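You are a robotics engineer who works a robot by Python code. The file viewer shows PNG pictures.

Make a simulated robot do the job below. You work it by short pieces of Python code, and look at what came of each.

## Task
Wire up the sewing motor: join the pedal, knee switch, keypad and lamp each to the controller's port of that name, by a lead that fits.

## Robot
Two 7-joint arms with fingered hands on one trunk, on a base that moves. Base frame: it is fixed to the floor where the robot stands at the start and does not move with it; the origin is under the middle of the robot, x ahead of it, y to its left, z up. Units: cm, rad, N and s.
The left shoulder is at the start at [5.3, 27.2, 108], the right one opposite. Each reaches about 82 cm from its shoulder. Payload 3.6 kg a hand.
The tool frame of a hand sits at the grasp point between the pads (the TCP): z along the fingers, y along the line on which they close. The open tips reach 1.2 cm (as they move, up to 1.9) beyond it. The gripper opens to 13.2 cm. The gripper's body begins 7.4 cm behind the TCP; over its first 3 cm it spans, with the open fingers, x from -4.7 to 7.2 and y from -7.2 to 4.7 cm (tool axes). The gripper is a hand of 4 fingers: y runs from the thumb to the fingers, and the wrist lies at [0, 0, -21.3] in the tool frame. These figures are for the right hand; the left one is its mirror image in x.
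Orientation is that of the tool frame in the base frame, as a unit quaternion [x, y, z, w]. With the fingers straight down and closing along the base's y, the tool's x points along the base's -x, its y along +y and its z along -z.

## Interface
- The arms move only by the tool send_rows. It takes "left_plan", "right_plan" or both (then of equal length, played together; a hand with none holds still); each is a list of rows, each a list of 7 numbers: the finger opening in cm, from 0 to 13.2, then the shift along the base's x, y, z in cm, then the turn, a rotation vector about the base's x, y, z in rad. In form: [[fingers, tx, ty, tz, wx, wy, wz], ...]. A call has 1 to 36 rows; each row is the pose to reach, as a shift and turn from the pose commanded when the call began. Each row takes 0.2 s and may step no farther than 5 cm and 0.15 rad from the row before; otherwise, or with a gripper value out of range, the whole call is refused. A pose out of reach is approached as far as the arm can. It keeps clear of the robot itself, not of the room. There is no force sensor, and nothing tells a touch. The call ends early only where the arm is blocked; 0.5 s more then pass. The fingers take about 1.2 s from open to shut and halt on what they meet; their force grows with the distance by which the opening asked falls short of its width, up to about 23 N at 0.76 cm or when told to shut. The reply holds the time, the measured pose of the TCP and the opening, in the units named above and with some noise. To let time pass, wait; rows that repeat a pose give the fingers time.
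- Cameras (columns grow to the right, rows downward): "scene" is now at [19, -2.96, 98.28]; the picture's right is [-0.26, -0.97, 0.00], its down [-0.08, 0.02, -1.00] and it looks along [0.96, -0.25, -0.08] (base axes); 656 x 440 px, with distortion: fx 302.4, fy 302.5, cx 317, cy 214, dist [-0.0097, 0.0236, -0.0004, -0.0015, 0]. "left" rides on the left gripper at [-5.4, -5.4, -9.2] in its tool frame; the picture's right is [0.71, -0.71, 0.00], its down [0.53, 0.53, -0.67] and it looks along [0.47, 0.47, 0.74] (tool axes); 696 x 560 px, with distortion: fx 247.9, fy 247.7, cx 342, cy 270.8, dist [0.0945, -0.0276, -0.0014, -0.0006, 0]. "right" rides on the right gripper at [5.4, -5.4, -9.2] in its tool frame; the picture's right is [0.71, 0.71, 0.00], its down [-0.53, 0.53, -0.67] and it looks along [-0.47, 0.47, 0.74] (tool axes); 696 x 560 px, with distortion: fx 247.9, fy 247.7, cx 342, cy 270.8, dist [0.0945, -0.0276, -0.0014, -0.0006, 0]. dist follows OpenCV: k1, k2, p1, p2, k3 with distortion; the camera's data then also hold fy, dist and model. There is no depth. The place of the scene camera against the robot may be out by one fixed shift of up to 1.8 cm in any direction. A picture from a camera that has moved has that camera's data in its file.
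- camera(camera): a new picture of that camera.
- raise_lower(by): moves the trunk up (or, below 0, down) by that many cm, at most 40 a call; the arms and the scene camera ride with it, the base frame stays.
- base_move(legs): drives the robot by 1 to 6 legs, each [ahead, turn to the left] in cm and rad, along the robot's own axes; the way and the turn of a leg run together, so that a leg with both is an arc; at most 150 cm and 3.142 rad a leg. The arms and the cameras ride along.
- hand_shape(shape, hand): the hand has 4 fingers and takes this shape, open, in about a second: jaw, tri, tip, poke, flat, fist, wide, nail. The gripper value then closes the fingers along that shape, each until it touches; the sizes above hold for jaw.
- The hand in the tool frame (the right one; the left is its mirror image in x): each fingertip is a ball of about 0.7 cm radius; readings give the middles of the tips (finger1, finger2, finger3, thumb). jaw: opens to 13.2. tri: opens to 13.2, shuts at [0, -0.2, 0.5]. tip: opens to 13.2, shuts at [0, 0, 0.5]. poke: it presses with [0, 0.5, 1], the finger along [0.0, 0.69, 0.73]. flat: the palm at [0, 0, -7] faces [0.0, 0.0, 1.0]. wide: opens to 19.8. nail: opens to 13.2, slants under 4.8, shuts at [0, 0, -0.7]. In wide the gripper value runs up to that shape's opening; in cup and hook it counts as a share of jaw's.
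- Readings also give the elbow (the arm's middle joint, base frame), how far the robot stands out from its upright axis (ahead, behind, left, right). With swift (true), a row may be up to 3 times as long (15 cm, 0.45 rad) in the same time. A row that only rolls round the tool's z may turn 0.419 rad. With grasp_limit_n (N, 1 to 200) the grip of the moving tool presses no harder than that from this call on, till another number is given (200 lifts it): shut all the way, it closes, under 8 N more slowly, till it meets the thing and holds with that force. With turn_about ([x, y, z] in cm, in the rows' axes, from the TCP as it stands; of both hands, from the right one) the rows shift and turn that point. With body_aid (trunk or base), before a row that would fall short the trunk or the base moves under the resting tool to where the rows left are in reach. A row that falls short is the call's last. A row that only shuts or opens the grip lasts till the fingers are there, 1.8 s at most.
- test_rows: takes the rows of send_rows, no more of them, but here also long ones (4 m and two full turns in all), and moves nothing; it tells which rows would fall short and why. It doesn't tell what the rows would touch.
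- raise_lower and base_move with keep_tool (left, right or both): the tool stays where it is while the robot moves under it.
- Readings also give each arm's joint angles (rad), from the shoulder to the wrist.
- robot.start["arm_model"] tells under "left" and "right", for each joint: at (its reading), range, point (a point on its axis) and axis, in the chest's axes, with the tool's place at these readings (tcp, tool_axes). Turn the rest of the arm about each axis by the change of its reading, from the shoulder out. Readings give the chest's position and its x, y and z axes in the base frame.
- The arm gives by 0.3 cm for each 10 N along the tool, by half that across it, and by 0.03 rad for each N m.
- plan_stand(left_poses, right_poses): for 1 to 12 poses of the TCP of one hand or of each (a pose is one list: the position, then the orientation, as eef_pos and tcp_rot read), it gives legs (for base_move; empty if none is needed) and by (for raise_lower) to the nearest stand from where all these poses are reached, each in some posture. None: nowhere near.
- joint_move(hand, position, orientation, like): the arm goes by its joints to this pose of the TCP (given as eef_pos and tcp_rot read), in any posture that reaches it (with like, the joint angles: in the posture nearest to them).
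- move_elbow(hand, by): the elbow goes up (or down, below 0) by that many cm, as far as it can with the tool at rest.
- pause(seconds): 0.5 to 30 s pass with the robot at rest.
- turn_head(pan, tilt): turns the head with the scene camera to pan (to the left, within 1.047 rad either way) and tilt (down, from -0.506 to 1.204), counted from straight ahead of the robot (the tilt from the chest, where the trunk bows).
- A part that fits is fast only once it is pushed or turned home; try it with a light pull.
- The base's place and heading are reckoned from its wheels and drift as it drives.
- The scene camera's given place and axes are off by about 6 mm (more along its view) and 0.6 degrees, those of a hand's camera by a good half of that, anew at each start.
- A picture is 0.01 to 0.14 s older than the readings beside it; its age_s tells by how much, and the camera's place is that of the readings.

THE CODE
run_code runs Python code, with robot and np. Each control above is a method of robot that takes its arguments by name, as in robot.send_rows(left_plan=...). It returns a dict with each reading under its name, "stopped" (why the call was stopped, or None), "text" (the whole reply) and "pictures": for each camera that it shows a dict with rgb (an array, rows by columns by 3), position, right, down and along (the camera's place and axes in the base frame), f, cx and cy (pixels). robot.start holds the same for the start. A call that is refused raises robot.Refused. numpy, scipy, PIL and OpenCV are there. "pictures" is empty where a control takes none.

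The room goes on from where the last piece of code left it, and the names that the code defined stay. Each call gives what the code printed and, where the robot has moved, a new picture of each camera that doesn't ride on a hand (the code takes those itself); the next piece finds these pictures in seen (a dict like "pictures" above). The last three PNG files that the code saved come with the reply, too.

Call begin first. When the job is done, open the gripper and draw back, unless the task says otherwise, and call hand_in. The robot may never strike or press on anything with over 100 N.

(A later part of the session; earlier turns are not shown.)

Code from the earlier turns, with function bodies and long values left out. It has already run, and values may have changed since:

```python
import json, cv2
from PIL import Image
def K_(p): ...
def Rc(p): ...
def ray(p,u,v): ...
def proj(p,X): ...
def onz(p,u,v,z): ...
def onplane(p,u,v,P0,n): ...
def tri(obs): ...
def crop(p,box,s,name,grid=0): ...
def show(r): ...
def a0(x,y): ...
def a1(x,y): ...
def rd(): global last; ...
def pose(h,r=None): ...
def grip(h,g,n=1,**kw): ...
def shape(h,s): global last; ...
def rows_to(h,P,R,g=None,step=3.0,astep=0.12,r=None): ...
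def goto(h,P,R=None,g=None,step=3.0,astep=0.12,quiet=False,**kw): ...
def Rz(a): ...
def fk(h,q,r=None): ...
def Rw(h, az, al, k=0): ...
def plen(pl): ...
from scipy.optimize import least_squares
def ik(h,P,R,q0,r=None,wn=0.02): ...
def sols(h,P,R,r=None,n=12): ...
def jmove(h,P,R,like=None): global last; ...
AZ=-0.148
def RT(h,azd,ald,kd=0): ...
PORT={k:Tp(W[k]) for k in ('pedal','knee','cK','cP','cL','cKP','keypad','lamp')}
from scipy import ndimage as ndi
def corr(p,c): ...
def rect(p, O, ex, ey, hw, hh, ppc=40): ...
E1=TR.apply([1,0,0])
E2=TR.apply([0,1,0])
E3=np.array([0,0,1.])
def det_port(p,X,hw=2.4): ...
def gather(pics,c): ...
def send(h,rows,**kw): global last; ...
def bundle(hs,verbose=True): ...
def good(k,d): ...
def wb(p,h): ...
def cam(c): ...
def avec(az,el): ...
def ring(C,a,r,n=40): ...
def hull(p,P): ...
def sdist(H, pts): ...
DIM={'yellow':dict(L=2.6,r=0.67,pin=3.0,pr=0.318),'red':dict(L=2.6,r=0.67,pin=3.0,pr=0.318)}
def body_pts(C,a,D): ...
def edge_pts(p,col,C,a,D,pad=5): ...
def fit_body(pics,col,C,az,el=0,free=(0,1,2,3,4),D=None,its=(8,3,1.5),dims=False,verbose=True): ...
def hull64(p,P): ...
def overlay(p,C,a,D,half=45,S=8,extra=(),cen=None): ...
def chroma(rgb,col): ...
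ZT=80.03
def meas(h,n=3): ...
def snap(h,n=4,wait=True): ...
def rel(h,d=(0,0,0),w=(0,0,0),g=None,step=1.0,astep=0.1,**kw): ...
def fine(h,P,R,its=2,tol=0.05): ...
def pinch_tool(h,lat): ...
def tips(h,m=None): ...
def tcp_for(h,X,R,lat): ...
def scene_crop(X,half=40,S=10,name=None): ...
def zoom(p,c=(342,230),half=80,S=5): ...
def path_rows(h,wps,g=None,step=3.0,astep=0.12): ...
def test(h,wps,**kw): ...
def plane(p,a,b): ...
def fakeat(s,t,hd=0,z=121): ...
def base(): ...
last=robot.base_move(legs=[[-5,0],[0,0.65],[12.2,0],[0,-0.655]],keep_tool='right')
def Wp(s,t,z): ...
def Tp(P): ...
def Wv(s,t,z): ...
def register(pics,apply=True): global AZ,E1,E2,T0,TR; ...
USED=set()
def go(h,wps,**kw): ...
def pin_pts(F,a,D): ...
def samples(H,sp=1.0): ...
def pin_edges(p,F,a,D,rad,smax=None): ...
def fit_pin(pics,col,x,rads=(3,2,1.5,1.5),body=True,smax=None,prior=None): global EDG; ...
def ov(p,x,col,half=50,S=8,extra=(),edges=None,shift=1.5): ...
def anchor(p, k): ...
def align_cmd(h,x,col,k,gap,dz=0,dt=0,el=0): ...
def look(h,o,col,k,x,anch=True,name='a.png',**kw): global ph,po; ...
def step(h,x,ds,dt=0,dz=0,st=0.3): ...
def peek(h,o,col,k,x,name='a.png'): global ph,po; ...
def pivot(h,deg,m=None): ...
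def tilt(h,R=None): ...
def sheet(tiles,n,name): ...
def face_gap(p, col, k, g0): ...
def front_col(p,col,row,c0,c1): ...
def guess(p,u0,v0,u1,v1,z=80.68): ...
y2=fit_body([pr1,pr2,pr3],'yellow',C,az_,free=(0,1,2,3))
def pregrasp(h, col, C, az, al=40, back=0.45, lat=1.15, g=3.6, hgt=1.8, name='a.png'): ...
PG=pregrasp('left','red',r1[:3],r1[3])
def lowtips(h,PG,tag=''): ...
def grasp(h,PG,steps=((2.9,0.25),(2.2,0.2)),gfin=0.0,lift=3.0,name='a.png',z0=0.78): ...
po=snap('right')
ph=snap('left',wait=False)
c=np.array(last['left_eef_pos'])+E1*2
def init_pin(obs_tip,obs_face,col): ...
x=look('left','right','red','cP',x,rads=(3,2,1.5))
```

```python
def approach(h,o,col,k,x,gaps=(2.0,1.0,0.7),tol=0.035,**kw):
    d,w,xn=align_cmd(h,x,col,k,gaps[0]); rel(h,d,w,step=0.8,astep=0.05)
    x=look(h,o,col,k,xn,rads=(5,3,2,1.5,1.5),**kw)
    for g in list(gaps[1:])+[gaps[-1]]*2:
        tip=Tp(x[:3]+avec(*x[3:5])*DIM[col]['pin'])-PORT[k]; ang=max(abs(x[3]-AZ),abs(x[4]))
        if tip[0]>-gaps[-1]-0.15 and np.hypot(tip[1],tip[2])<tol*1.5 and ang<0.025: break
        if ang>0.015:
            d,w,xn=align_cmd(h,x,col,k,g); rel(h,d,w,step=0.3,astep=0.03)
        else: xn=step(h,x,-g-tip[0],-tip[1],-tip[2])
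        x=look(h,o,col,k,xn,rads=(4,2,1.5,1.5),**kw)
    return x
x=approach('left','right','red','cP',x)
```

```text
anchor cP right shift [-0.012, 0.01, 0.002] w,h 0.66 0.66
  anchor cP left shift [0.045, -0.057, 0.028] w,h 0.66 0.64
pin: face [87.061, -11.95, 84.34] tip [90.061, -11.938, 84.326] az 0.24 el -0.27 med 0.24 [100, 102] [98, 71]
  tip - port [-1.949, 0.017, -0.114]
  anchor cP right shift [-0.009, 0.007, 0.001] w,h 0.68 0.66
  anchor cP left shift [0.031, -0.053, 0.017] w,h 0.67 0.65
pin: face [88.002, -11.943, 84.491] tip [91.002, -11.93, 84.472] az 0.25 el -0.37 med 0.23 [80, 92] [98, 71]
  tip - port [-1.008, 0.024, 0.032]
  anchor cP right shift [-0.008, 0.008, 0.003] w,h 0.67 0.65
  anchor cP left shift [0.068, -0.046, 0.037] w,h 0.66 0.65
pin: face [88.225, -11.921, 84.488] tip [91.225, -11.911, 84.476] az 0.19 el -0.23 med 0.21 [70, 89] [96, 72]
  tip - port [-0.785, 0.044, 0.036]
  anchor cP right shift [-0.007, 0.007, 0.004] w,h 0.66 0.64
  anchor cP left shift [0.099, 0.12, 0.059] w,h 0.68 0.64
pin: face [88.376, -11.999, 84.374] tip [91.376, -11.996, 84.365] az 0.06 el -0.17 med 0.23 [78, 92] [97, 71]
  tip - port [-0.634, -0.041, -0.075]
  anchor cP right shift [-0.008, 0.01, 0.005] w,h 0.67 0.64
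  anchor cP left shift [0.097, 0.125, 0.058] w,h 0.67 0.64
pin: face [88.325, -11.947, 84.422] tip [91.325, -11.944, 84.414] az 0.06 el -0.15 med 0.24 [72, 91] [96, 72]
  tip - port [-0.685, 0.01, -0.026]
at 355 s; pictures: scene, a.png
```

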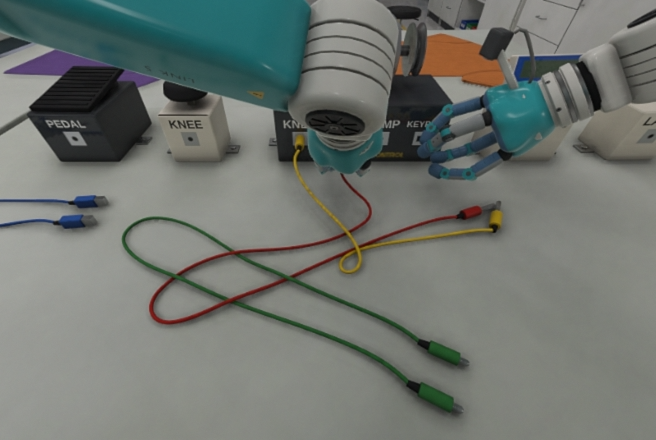

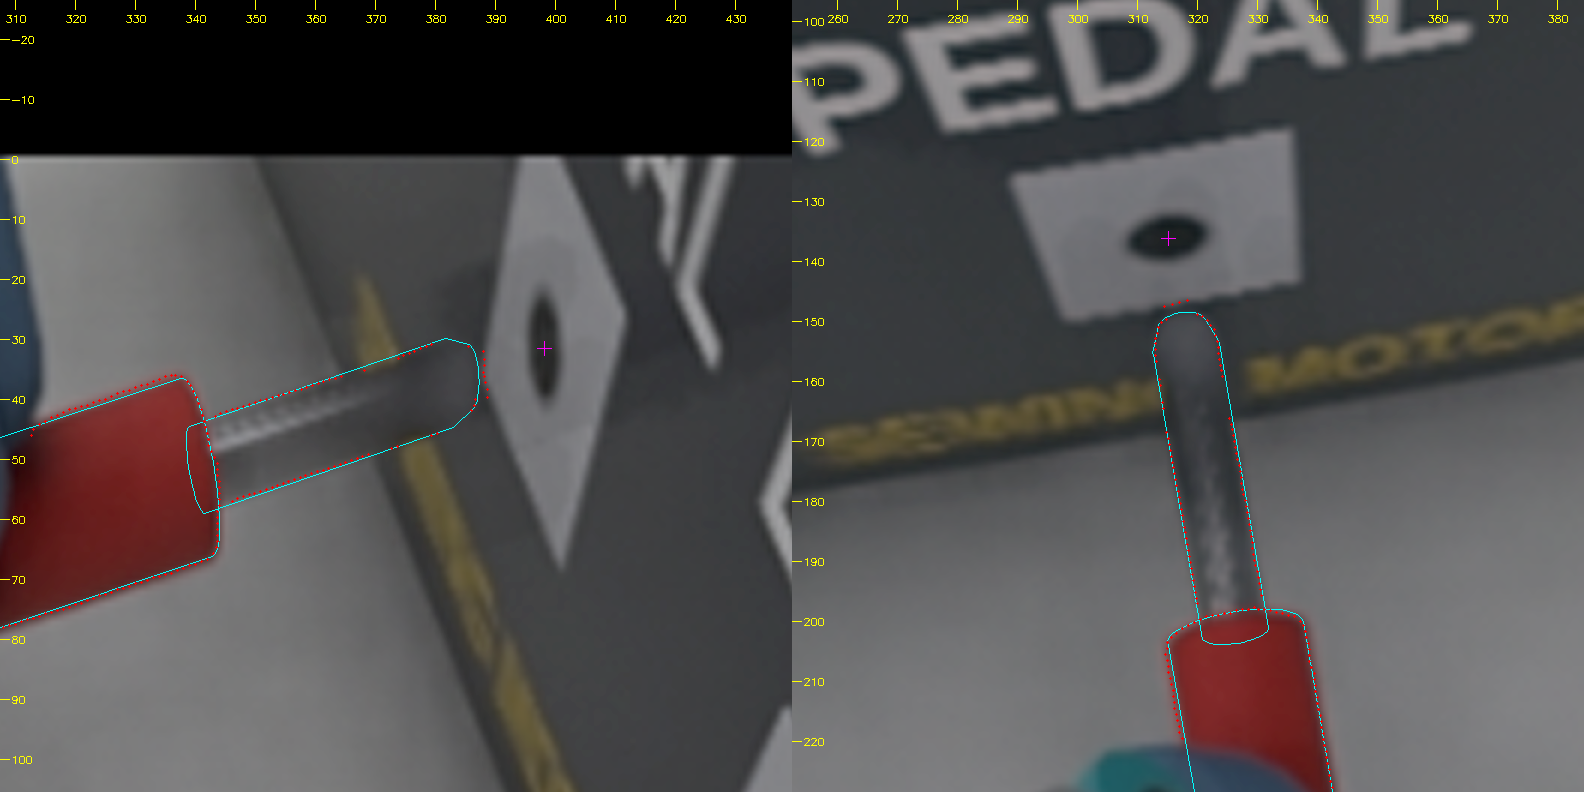

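```python
def anchor_plate(p,k,verbose=False):
    X=Wp(*PORT[k]); o=np.array(p['position']); r=(X-o)/np.linalg.norm(X-o); u=np.cross(r,E3);u/=np.linalg.norm(u);v=np.cross(r,u)
    Q=np.array([X+1.2*(a*E2+b*E3) for a,b in((1,1),(1,-1),(-1,-1),(-1,1))]); y=np.zeros(2)
    g=p['rgb'].astype(np.float32); gray=cv2.GaussianBlur(g.mean(2),(0,0),0.6); sat=g.max(2)-g.min(2)
    sign=-1 if k[0]=='c' or k=='pedal' else 1
    def camq(y): q=dict(p); q['position']=o+u*y[0]+v*y[1]; return q
    for rad in(5,3,1.5):
        H=hull64(camq(y),Q); P,N=samples(H); ts=np.arange(-rad-.5,rad+.51,0.25); S=P[:,None,:]+N[:,None,:]*ts[None,:,None]
        ins=(S[...,0].min(1)>1)&(S[...,1].min(1)>1)
        pr=ndi.map_coordinates(gray,[S[...,1],S[...,0]],order=3,mode='nearest'); sa=ndi.map_coordinates(sat,[S[...,1],S[...,0]],order=1,mode='nearest')
        gr=sign*(pr[:,4:]-pr[:,:-4]); j=gr.argmax(1); I=np.arange(len(j)); ok=ins&(gr[I,j]>4)&(j>0)&(j<gr.shape[1]-1)&(sa.max(1)<(22 if sign<0 else 36))
        E=(P+N*ts[2:-2][j][:,None])[ok]
        if len(E)<10: print('  plate not found'); return p
        s=least_squares(lambda y: np.r_[sdist(hull64(camq(y),Q),E),y*2],y,loss='cauchy',f_scale=0.4); y=s.x
    if verbose: print('  plate anchor',np.round(y,3),len(E),round(np.median(abs(s.fun)),2))
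    return camq(y)
def seat(h,o,col,k,gap0,free_ang=True):
    global po,ph
    D=DIM[col]; X=Wp(*PORT[k]); ph=anchor_plate(snap(h,2),k); pics=[ph]
    if o: po=anchor_plate(snap(o,2,wait=False),k); pics=[po,ph]
    # plug on the socket's axis, free to tilt about the mouth
    y=np.array([gap0,0,0.])
    def st(y): a=avec(AZ+y[1],y[2]); return X-a*y[0],a
    for pad in(12,5,2,1.5):
        F,a=st(y); E=[edge_pts(p,col,F-a*D['L']/2,a,D,pad) for p in pics]
        E=[e[sdist(hull64(p,np.array([X+9*(i*E2+j*E3)+E1*l for i,j,l in[(1,1,0)]]*3)+np.eye(3)*1e-3),e)>-1e9] if len(e) else e for p,e in zip(pics,E)]
        def f(y):
            F,a=st(y); B=body_pts(F-a*D['L']/2,a,D)
            return np.r_[np.concatenate([sdist(hull64(p,B),e) for p,e in zip(pics,E) if len(e)]),y[1:]*10]
        s=least_squares(f,y,loss='cauchy',f_scale=0.5); y=s.x
    F,a=st(y); xx=np.r_[F,AZ+y[1],y[2]]
    return y,[ov(p,xx,col,half=54,S=6,shift=-0.8) for p in pics]
def push(h,o,col,k,steps,gap0,name='a.png',st=0.15):
    m0=meas(h,2); tot=0; ims=[]; gap=gap0
    for ds in steps:
        rel(h,Wv(ds,0,0),step=st); tot+=ds; m=meas(h,1)
        y,im=seat(h,o,col,k,max(gap-ds*0.7,0)); gap=y[0]; ims.append(im)
        print('sent',round(tot,2),'hand',Tp(m[0])-Tp(m0[0]),'gap',round(gap,2),'tilt deg',np.degrees(y[1:]).round(1))
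    sel=ims[-3:]; sheet([im[j] for j in range(len(sel[0])) for im in sel],len(sel),name); return gap
gap=push('left','right','red','cP',[1.3,0.7],3.3,st=0.2)
```

```text
sent 1.3 hand [ 1.29 -0.06  0.09] gap 2.42 tilt deg [ 0.5 -0.3]
sent 2.0 hand [ 1.91 -0.11  0.13] gap 1.85 tilt deg [ 1.2 -1.2]
at 361 s; pictures: scene, a.png
```

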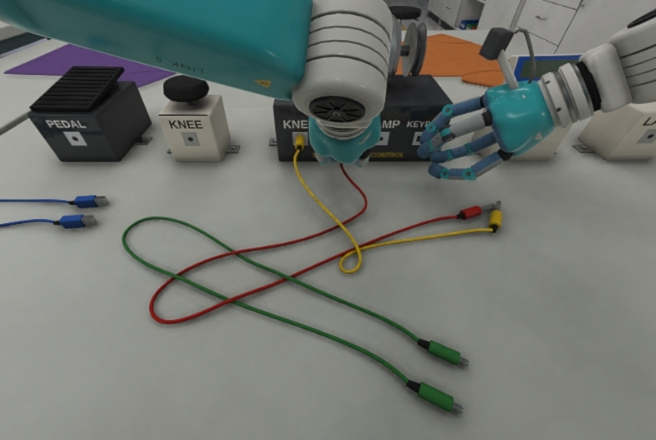

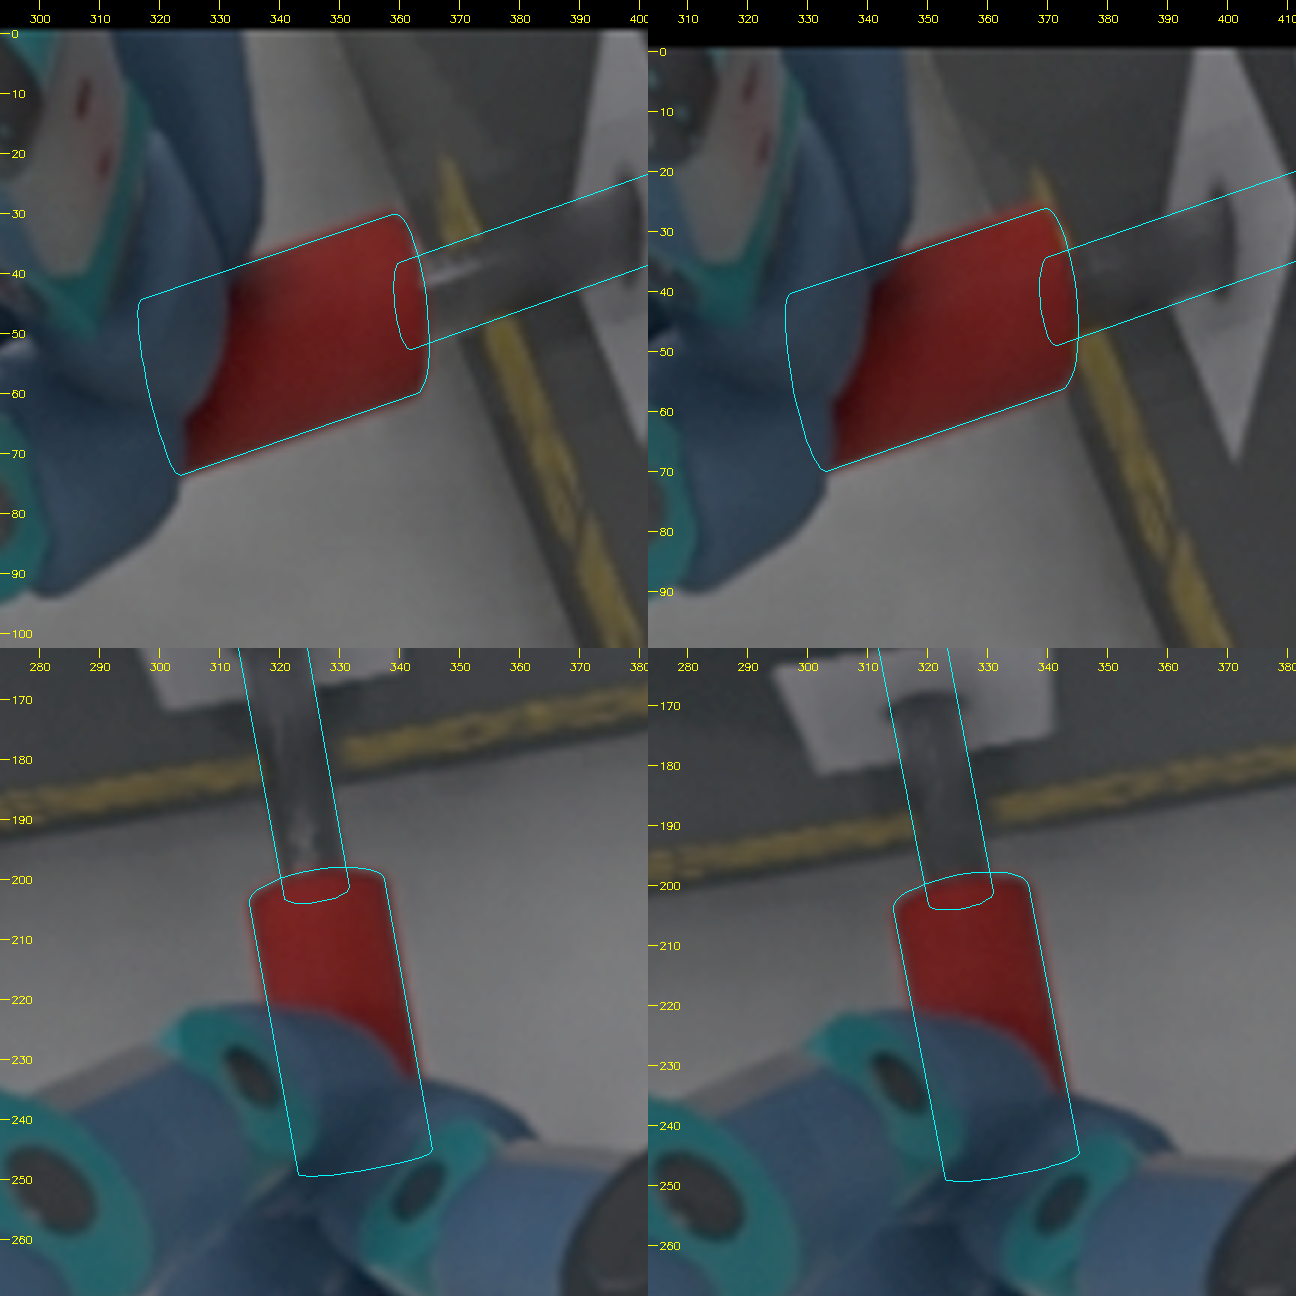

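```python
rel('left',Wv(0.2,0.08,-0.08))
gap=push('left','right','red','cP',[0.6,0.5,0.4,0.3],1.65)
```

```text
sent 0.6 hand [ 0.68 -0.04 -0.17] gap 1.19 tilt deg [0.6 0.3]
sent 1.1 hand [ 0.81 -0.19 -0.15] gap 1.03 tilt deg [ 1.5 -0.4]
sent 1.5 hand [ 1.43 -0.1  -0.17] gap 0.48 tilt deg [ 1.5 -0.6]
sent 1.8 hand [ 1.61 -0.14 -0.18] gap 0.24 tilt deg [1.5 0. ]
at 370 s; pictures: scene, a.png
```

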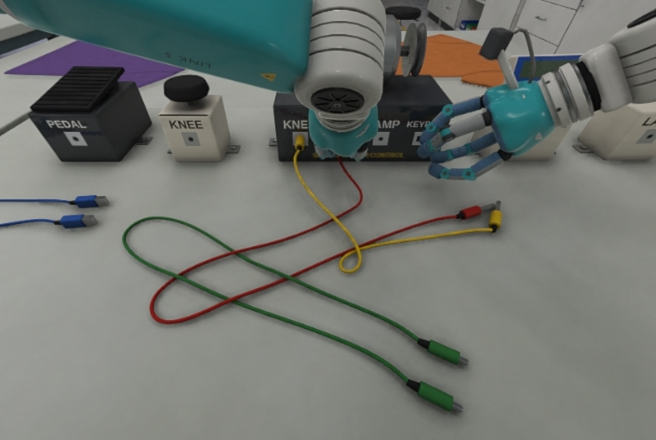

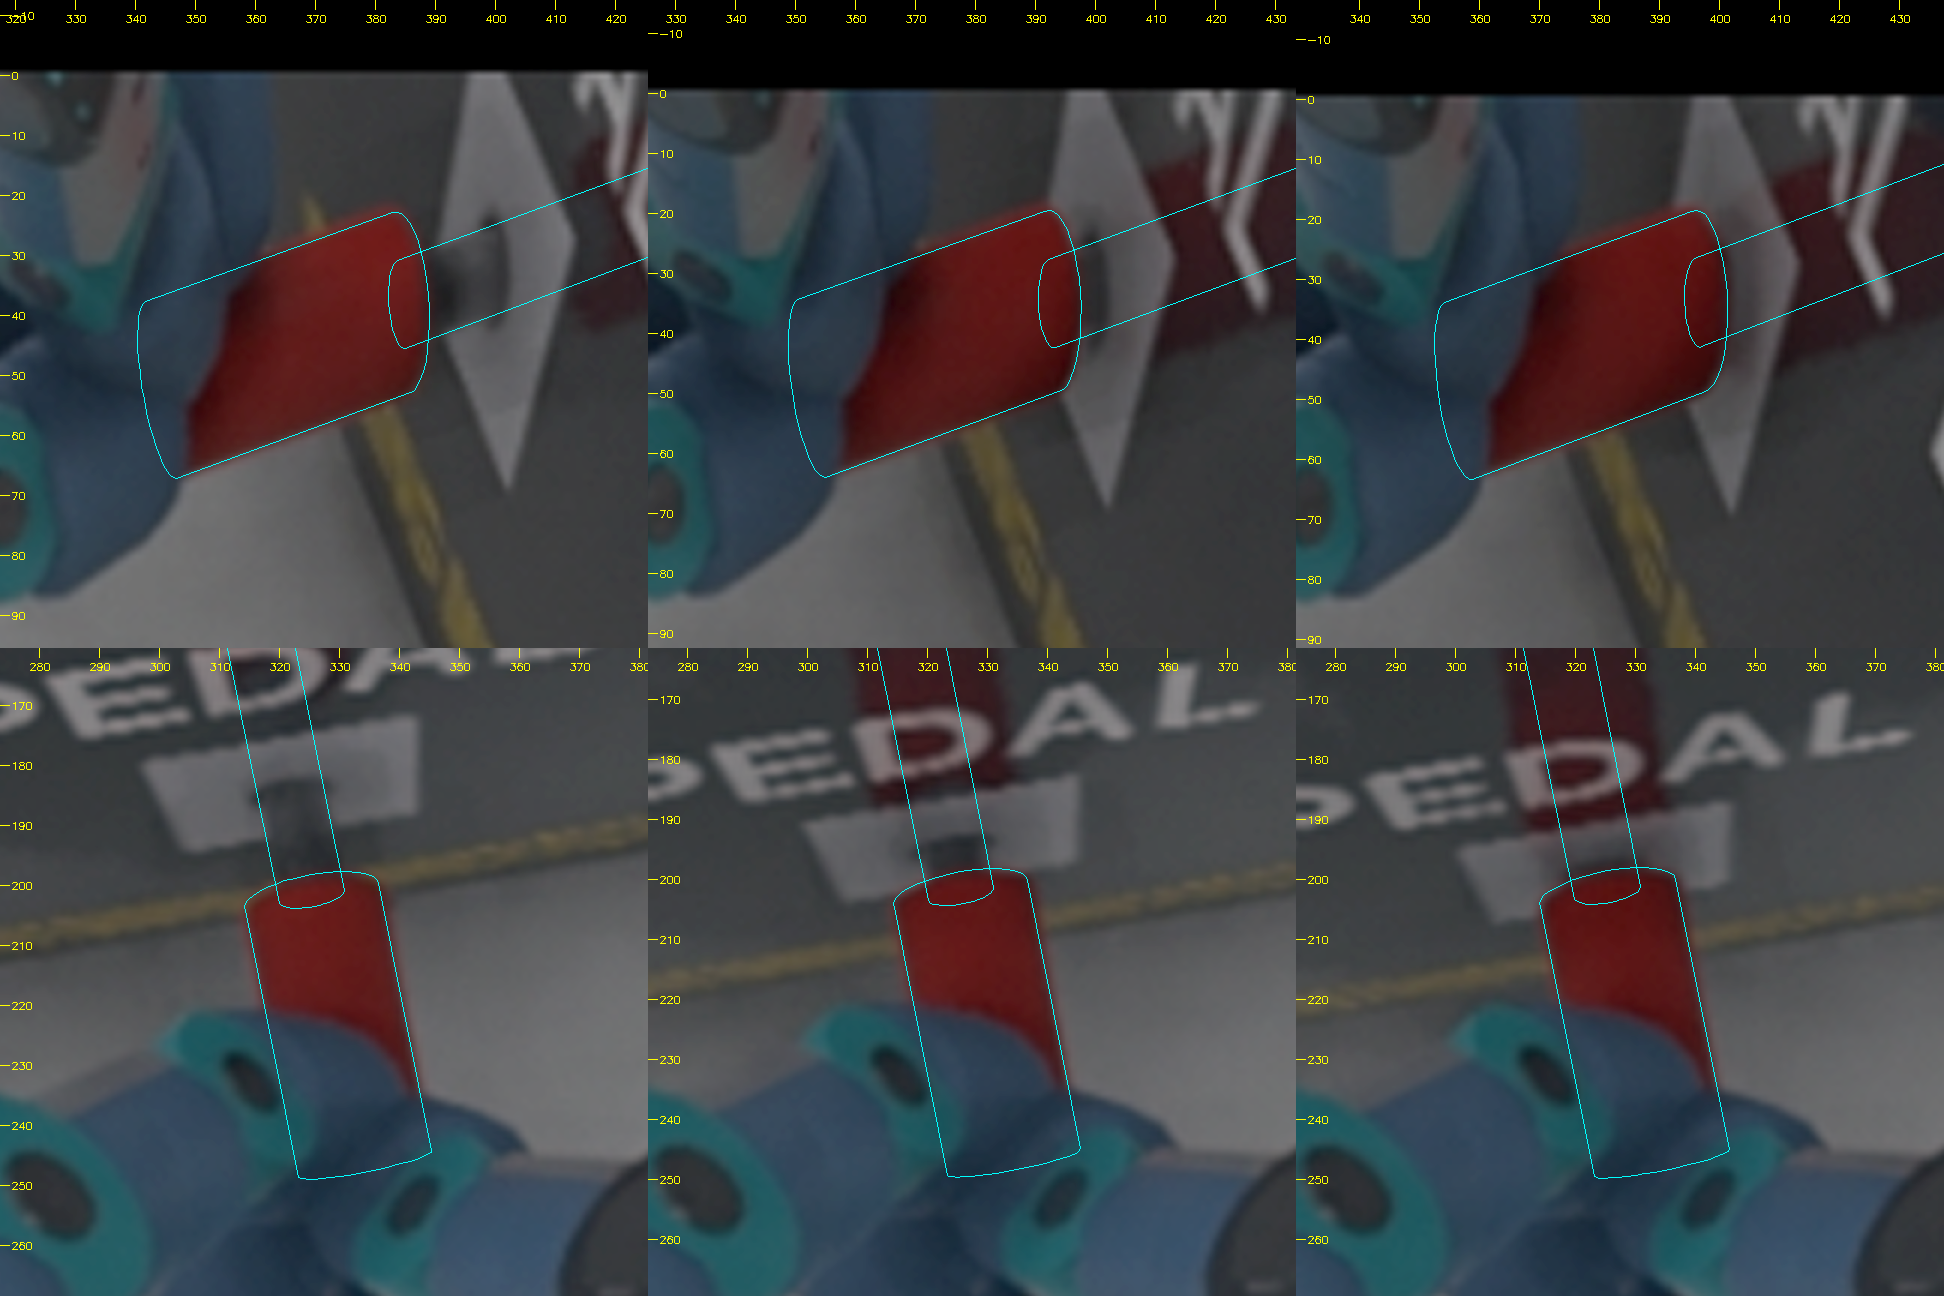

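```python
gap=push('left','right','red','cP',[0.25,0.15,0.15],0.24,st=0.1)
```

```text
sent 0.25 hand [0.33 0.11 0.05] gap -0.0 tilt deg [1.6 0.3]
sent 0.4 hand [0.34 0.1  0.05] gap -0.0 tilt deg [1.7 0.3]
sent 0.55 hand [0.34 0.1  0.06] gap -0.0 tilt deg [2. 0.]
at 375 s; pictures: scene, a.png
```

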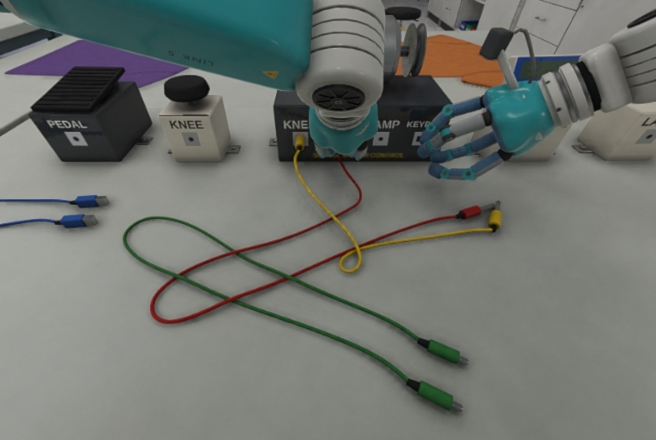

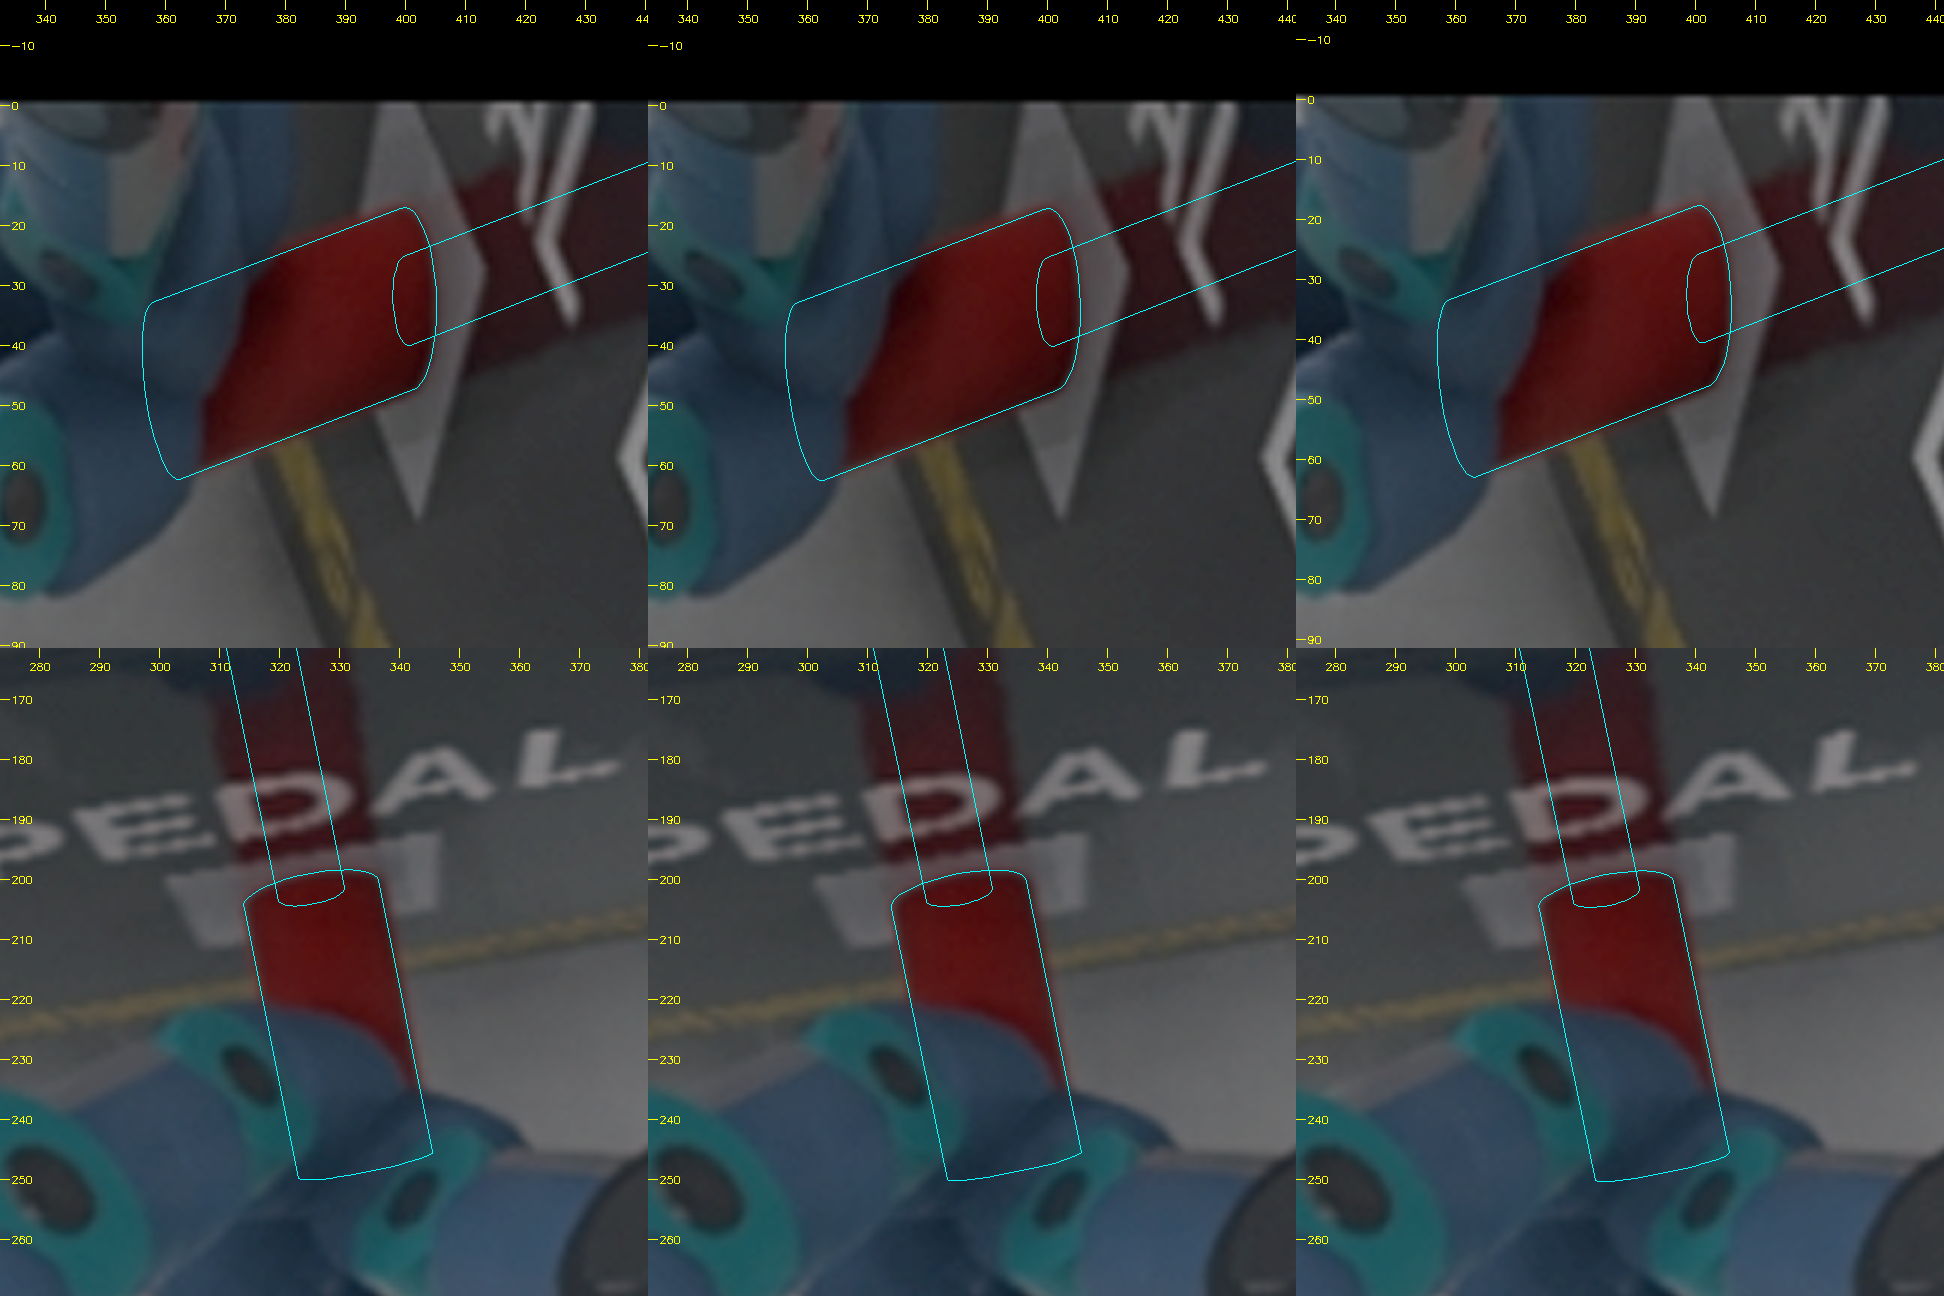

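```python
def release(h,unload=0.5,g=2.6):
    rel(h,Wv(-unload,0,0),step=0.25); grip(h,g,n=2); rel(h,Wv(-1.5,0,0.3),step=0.5)
release('left')
y,im=seat('left','right','red','cP',0); print(y)
y2_,im2=seat('left',None,'yellow','cK',0); print(y2_)
sheet(im+im2,3,'a.png'); USED.add('cP')
rel('left',Wv(-2,0,5),step=1.0)
go('left',[(Wp(78,0,97),RT('left',-20,40)),(Wp(72,15,100),RT('left',-40,35))],step=2.5)
```

```text
[0.   0.01 0.  ]
[ 0.01 -0.04 -0.03]
left at [71.84 15.09 99.8 ] err 0.27 0.003 q [1.431, 1.475, -1.642, 2.416, -2.145, 0.702, 0.04]
at 385 s; pictures: scene, a.png
```

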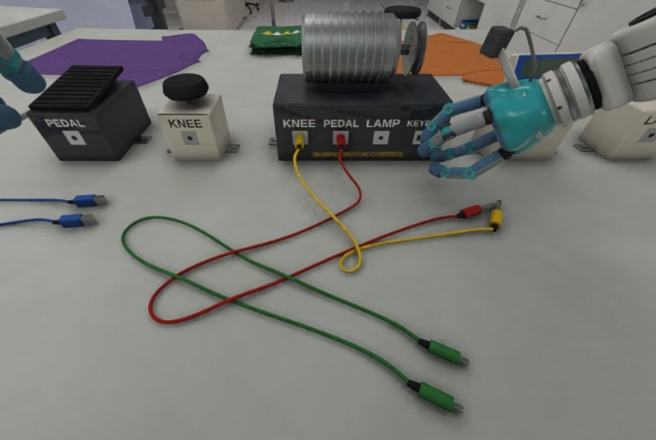

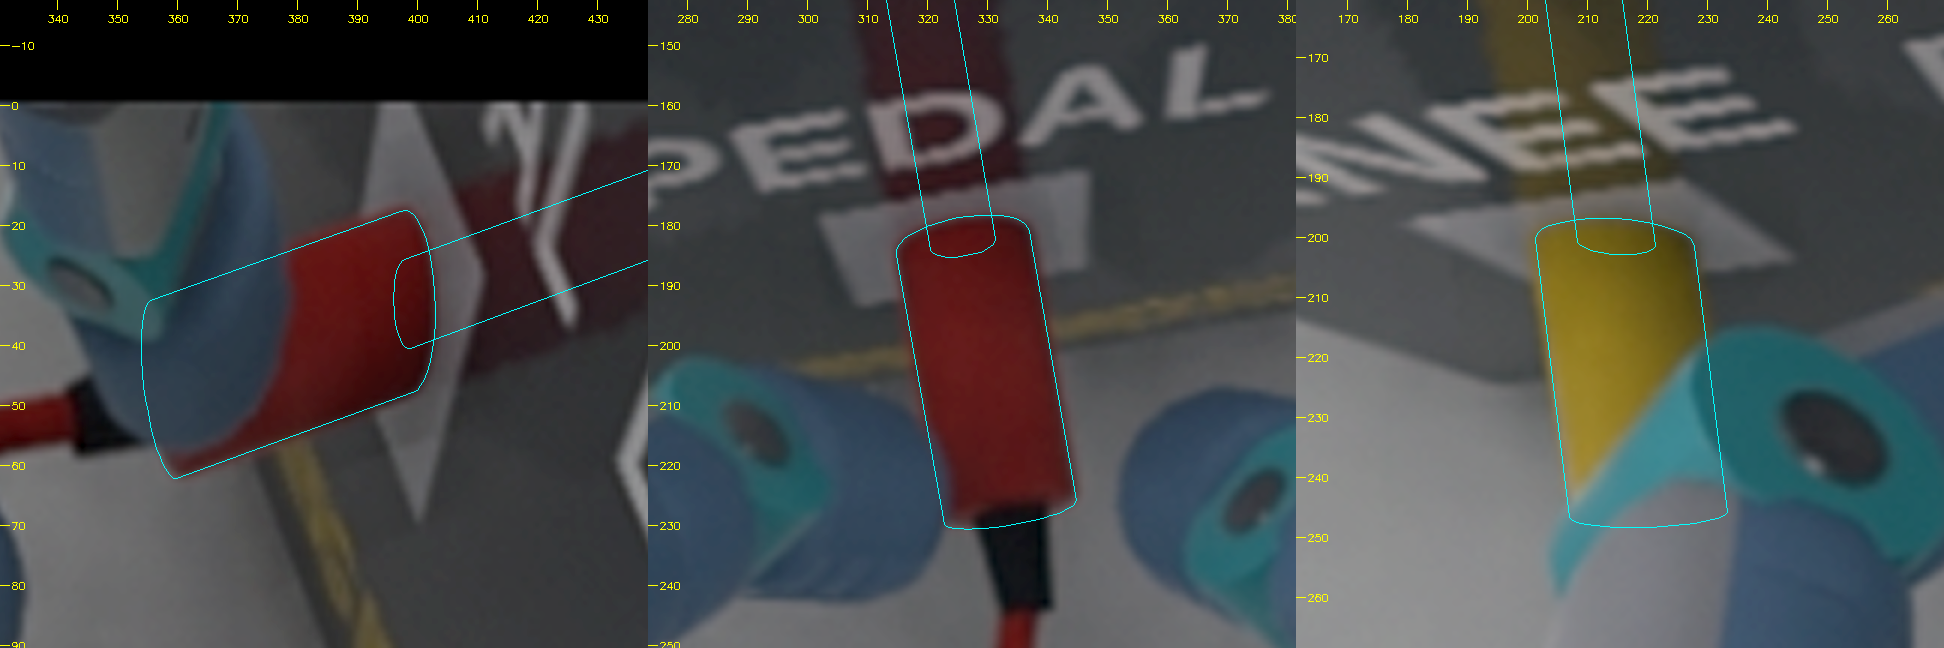

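```python
wps=[(Wp(80,-28,94),RT('right',55,42)),(Wp(77,-31,92),RT('right',-28.6,42))]
test('right',wps)
go('right',wps,step=2.5)
PG=pregrasp('right','yellow',y2[:3],y2[3],al=42,back=0.8)
```

```text
17 rows: every row is in reach
right fingertips at the last pose, as now bent (base frame): [[71.7, -44.3, 92.7], [70.0, -43.2, 90.8], [71.7, -40.9, 90.9], [73.4, -42.2, 92.7]]
right at [ 76.98 -31.12  92.21] err 0.24 0.004 q [1.525, 0.81, -1.897, 2.147, 0.717, -1.503, -1.541]
right at [ 77.41 -31.73  84.29] err 0.03 0.003 q [1.372, 0.717, -1.97, 1.976, 0.56, -1.426, -1.501]
fine right residual [-0.11 -0.12  0.06] [-0.001, -0.001, -0.003]
fit [77.4, -31.803, 80.68] az -29.15 el 0.0 L,r [2.6, 0.65] rms 0.63 [242]
fine right residual [0.06 0.09 0.12] [0.005, 0.002, 0.003]
fit [77.335, -31.674, 80.68] az -28.54 el 0.0 L,r [2.6, 0.65] rms 0.7 [265]
low tips: along -0.77 lateral -0.19 z [1.96 2.07] q [1.358, 0.703, -1.972, 1.957, 0.555, -1.436, -1.489]
at 400 s; pictures: scene, a.png
```

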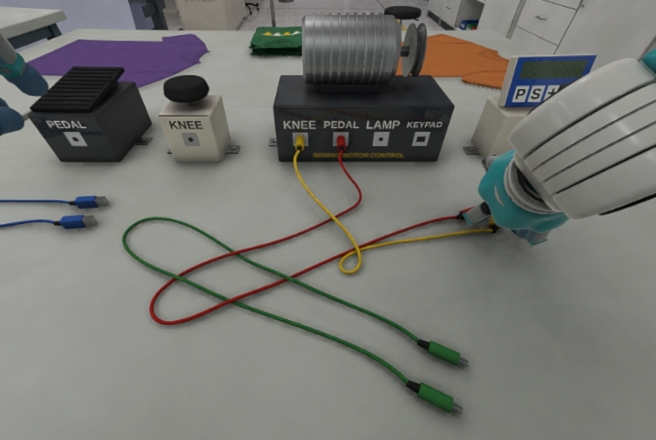

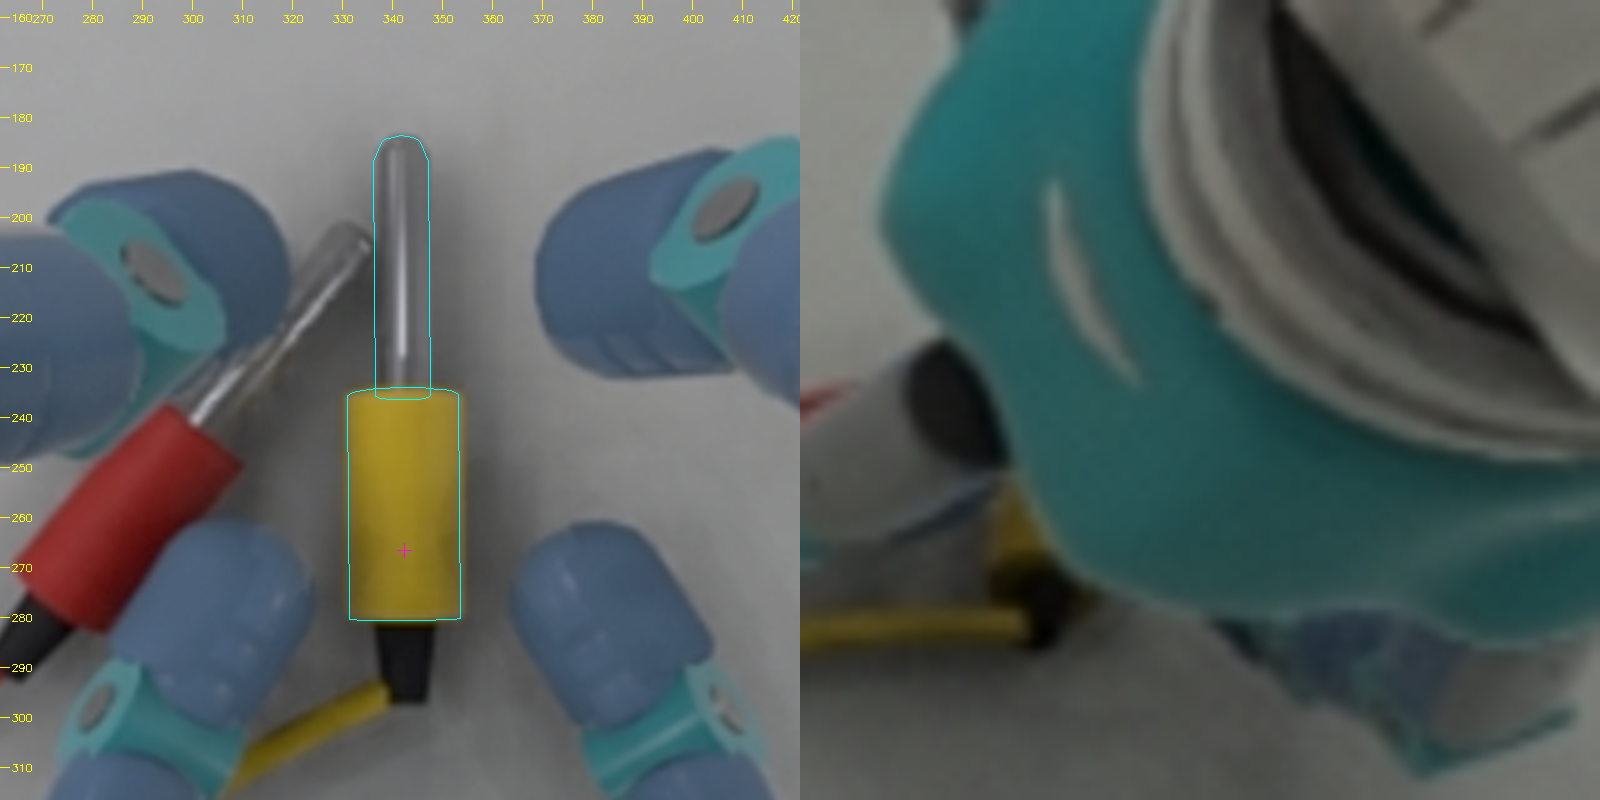

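```python
grasp('right',PG,steps=((2.9,0.22),(2.3,0.12)),gfin=1.3,z0=0.85)
```

```text
down low tips: along -0.88 lateral 0.12 z [0.75 0.87] half span 1.71 gap 3.47 [ 2.41  0.03  0.48 -0.02  2.45  0.56 -2.36 -0.04  0.49  0.   -2.5   0.56]
2.9 low tips: along -0.7 lateral 0.14 z [0.76 0.8 ] half span 1.54 gap 2.84 [ 2.04 -0.01  0.52  0.    2.17  0.57 -2.17 -0.02  0.53  0.02 -2.09  0.54]
2.3 low tips: along -0.61 lateral 0.09 z [0.75 0.67] half span 1.29 gap 2.29 [ 1.8  -0.05  0.5  -0.01  1.9   0.52 -1.83  0.08  0.61 -0.02 -1.73  0.48]
shut low tips: along -0.37 lateral 0.09 z [0.82 0.84] half span 1.1 gap 1.28 [ 1.28 -0.03  0.54  0.02  1.61  0.66 -1.51  0.02  0.67 -0.08 -1.22  0.5 ]
lifted low tips: along -0.53 lateral 0.06 z [3.97 3.89] half span 1.03 gap 1.28 [ 1.32  0.02  0.57  0.05  1.48  0.53 -1.42  0.04  0.6  -0.08 -1.22  0.5 ]
at 411 s; pictures: scene, a.png
```

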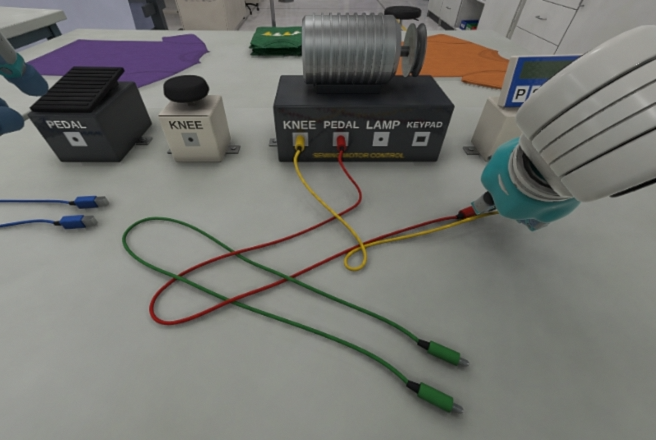

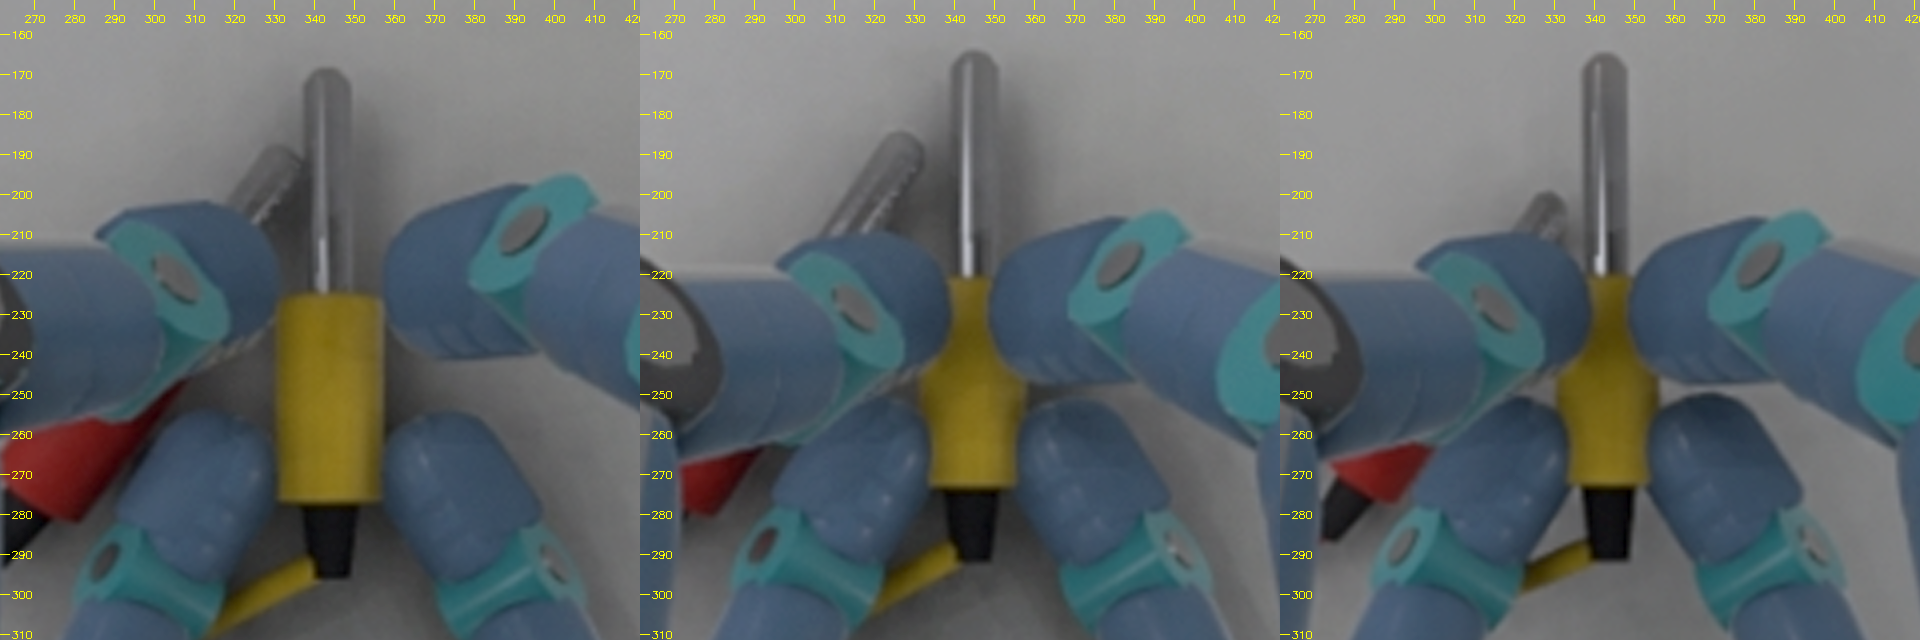

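```python
grip('right',0.9,n=2); lowtips('right',PG,'0.9'); q1=snap('right',1)
rel('right',[0,0,4],step=1.0); lowtips('right',PG,'up'); q2=snap('right',1)
sheet([zoom(q,(342,232),80,4) for q in(q1,q2)],2,'a.png')
```

```text
0.9 low tips: along -0.54 lateral 0.09 z [3.97 3.86] half span 1.06 gap 1.18 [ 0.44  0.02  0.13  0.05  1.48  0.53 -1.5   0.03  0.61  0.03 -0.77  0.31]
up low tips: along -0.46 lateral 0.2 z [8.08 7.89] half span 1.08 gap 1.18 [ 0.44  0.02  0.13  0.05  1.48  0.53 -1.54  0.03  0.69  0.   -0.72  0.3 ]
at 416 s; pictures: scene, a.png
```

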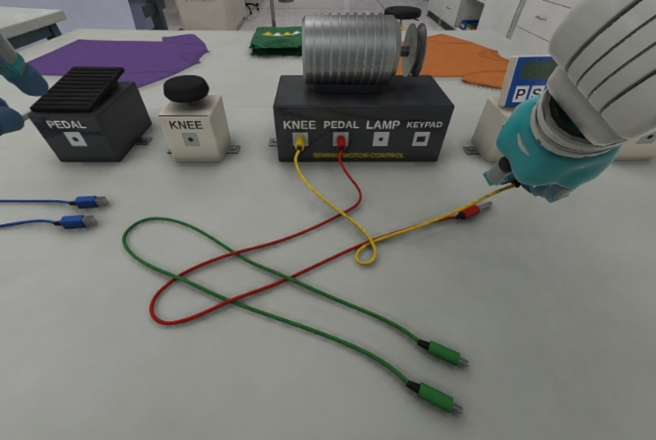

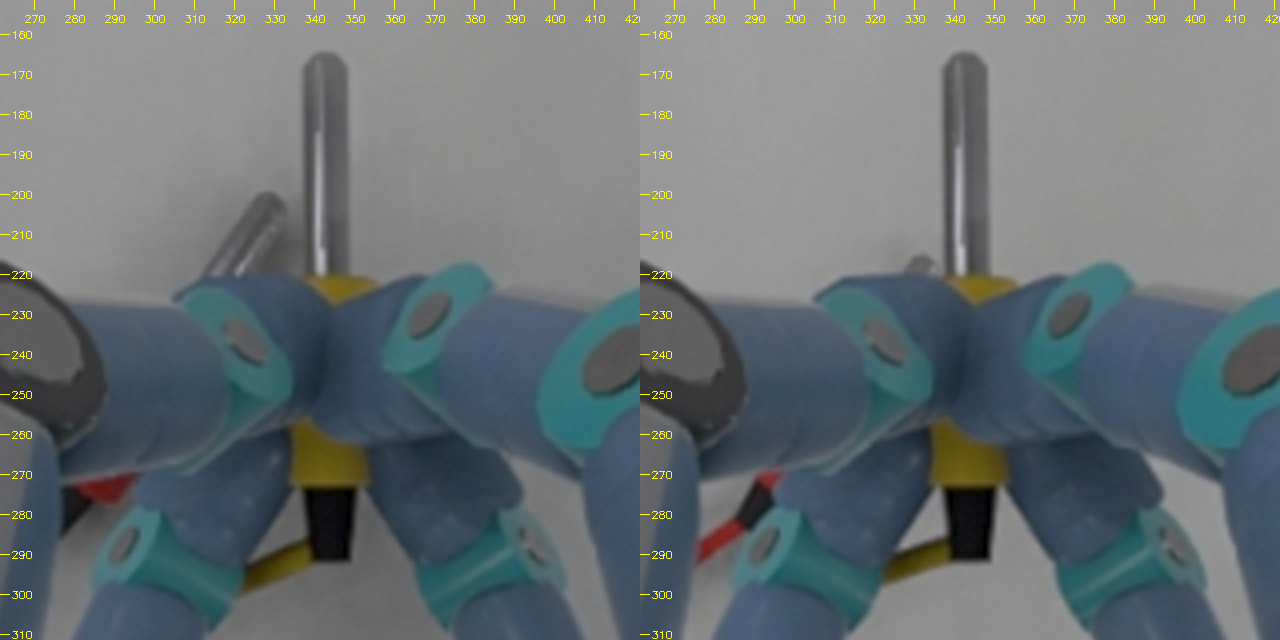

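```python
go('right',[(Wp(74,-24,92),RT('right',-15,42)),(Wp(72,-12,93),RT('right',0,42))],step=2)
def shift_base(s,t,h1=-0.35,h2=0.8,keep=None,hd=0.0):
    global last
    (s0,t0),hd0=base(); hd0=np.radians(hd0); sg=np.sign(t-t0); a1,a2=sg*h1,sg*h2
    A=np.array([[-np.cos(a1),np.cos(a2)],[-np.sin(a1),np.sin(a2)]]); L1,L2=np.linalg.solve(A,[s-s0,t-t0])
    legs=[[0,a1-hd0],[-L1,0],[0,a2-a1],[L2,0],[0,hd-a2]]; legs=[[round(float(a),3),round(float(b),4)] for a,b in legs]; print(legs)
    last=robot.base_move(legs=legs,**({'keep_tool':keep} if keep else {}))
    print(last['stopped'],base(),[l for l in last['text'].split('\n') if not l.startswith(('left_','right_','chest','head','trunk','stands','robot x'))])
    for h in('left','right'): print(h,Tp(last[h+'_eef_pos']),last[h+'_joint angles'])
print(base())
shift_base(32,10,keep='right')
Image.fromarray(zoom(snap('right',1),(342,232),80,4)).save('a.png')
```

```text
right at [ 72.18 -12.23  93.06] err 0.3 0.006 q [1.637, 0.41, -1.81, 2.124, 0.716, -1.499, -1.676]
(array([31.8 , -7.85]), np.float64(0.01366795565250127))
[[0.0, -0.3502], [-13.465, 0.0], [0.0, 1.15], [18.443, 0.0], [0.0, -0.8]]
None (array([21.28, -5.82]), np.float64(31.469050908334697)) ['time: 433.2', 'cut short: leg 3']
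left [41.67 36.98 99.75] [1.414, 1.588, -1.641, 2.4, -2.03, 0.635, -0.133]
right [ 72.17 -12.6   92.96] [1.492, 1.122, -1.965, 2.396, 0.586, -1.513, -1.546]
at 434 s; pictures: scene, a.png
```

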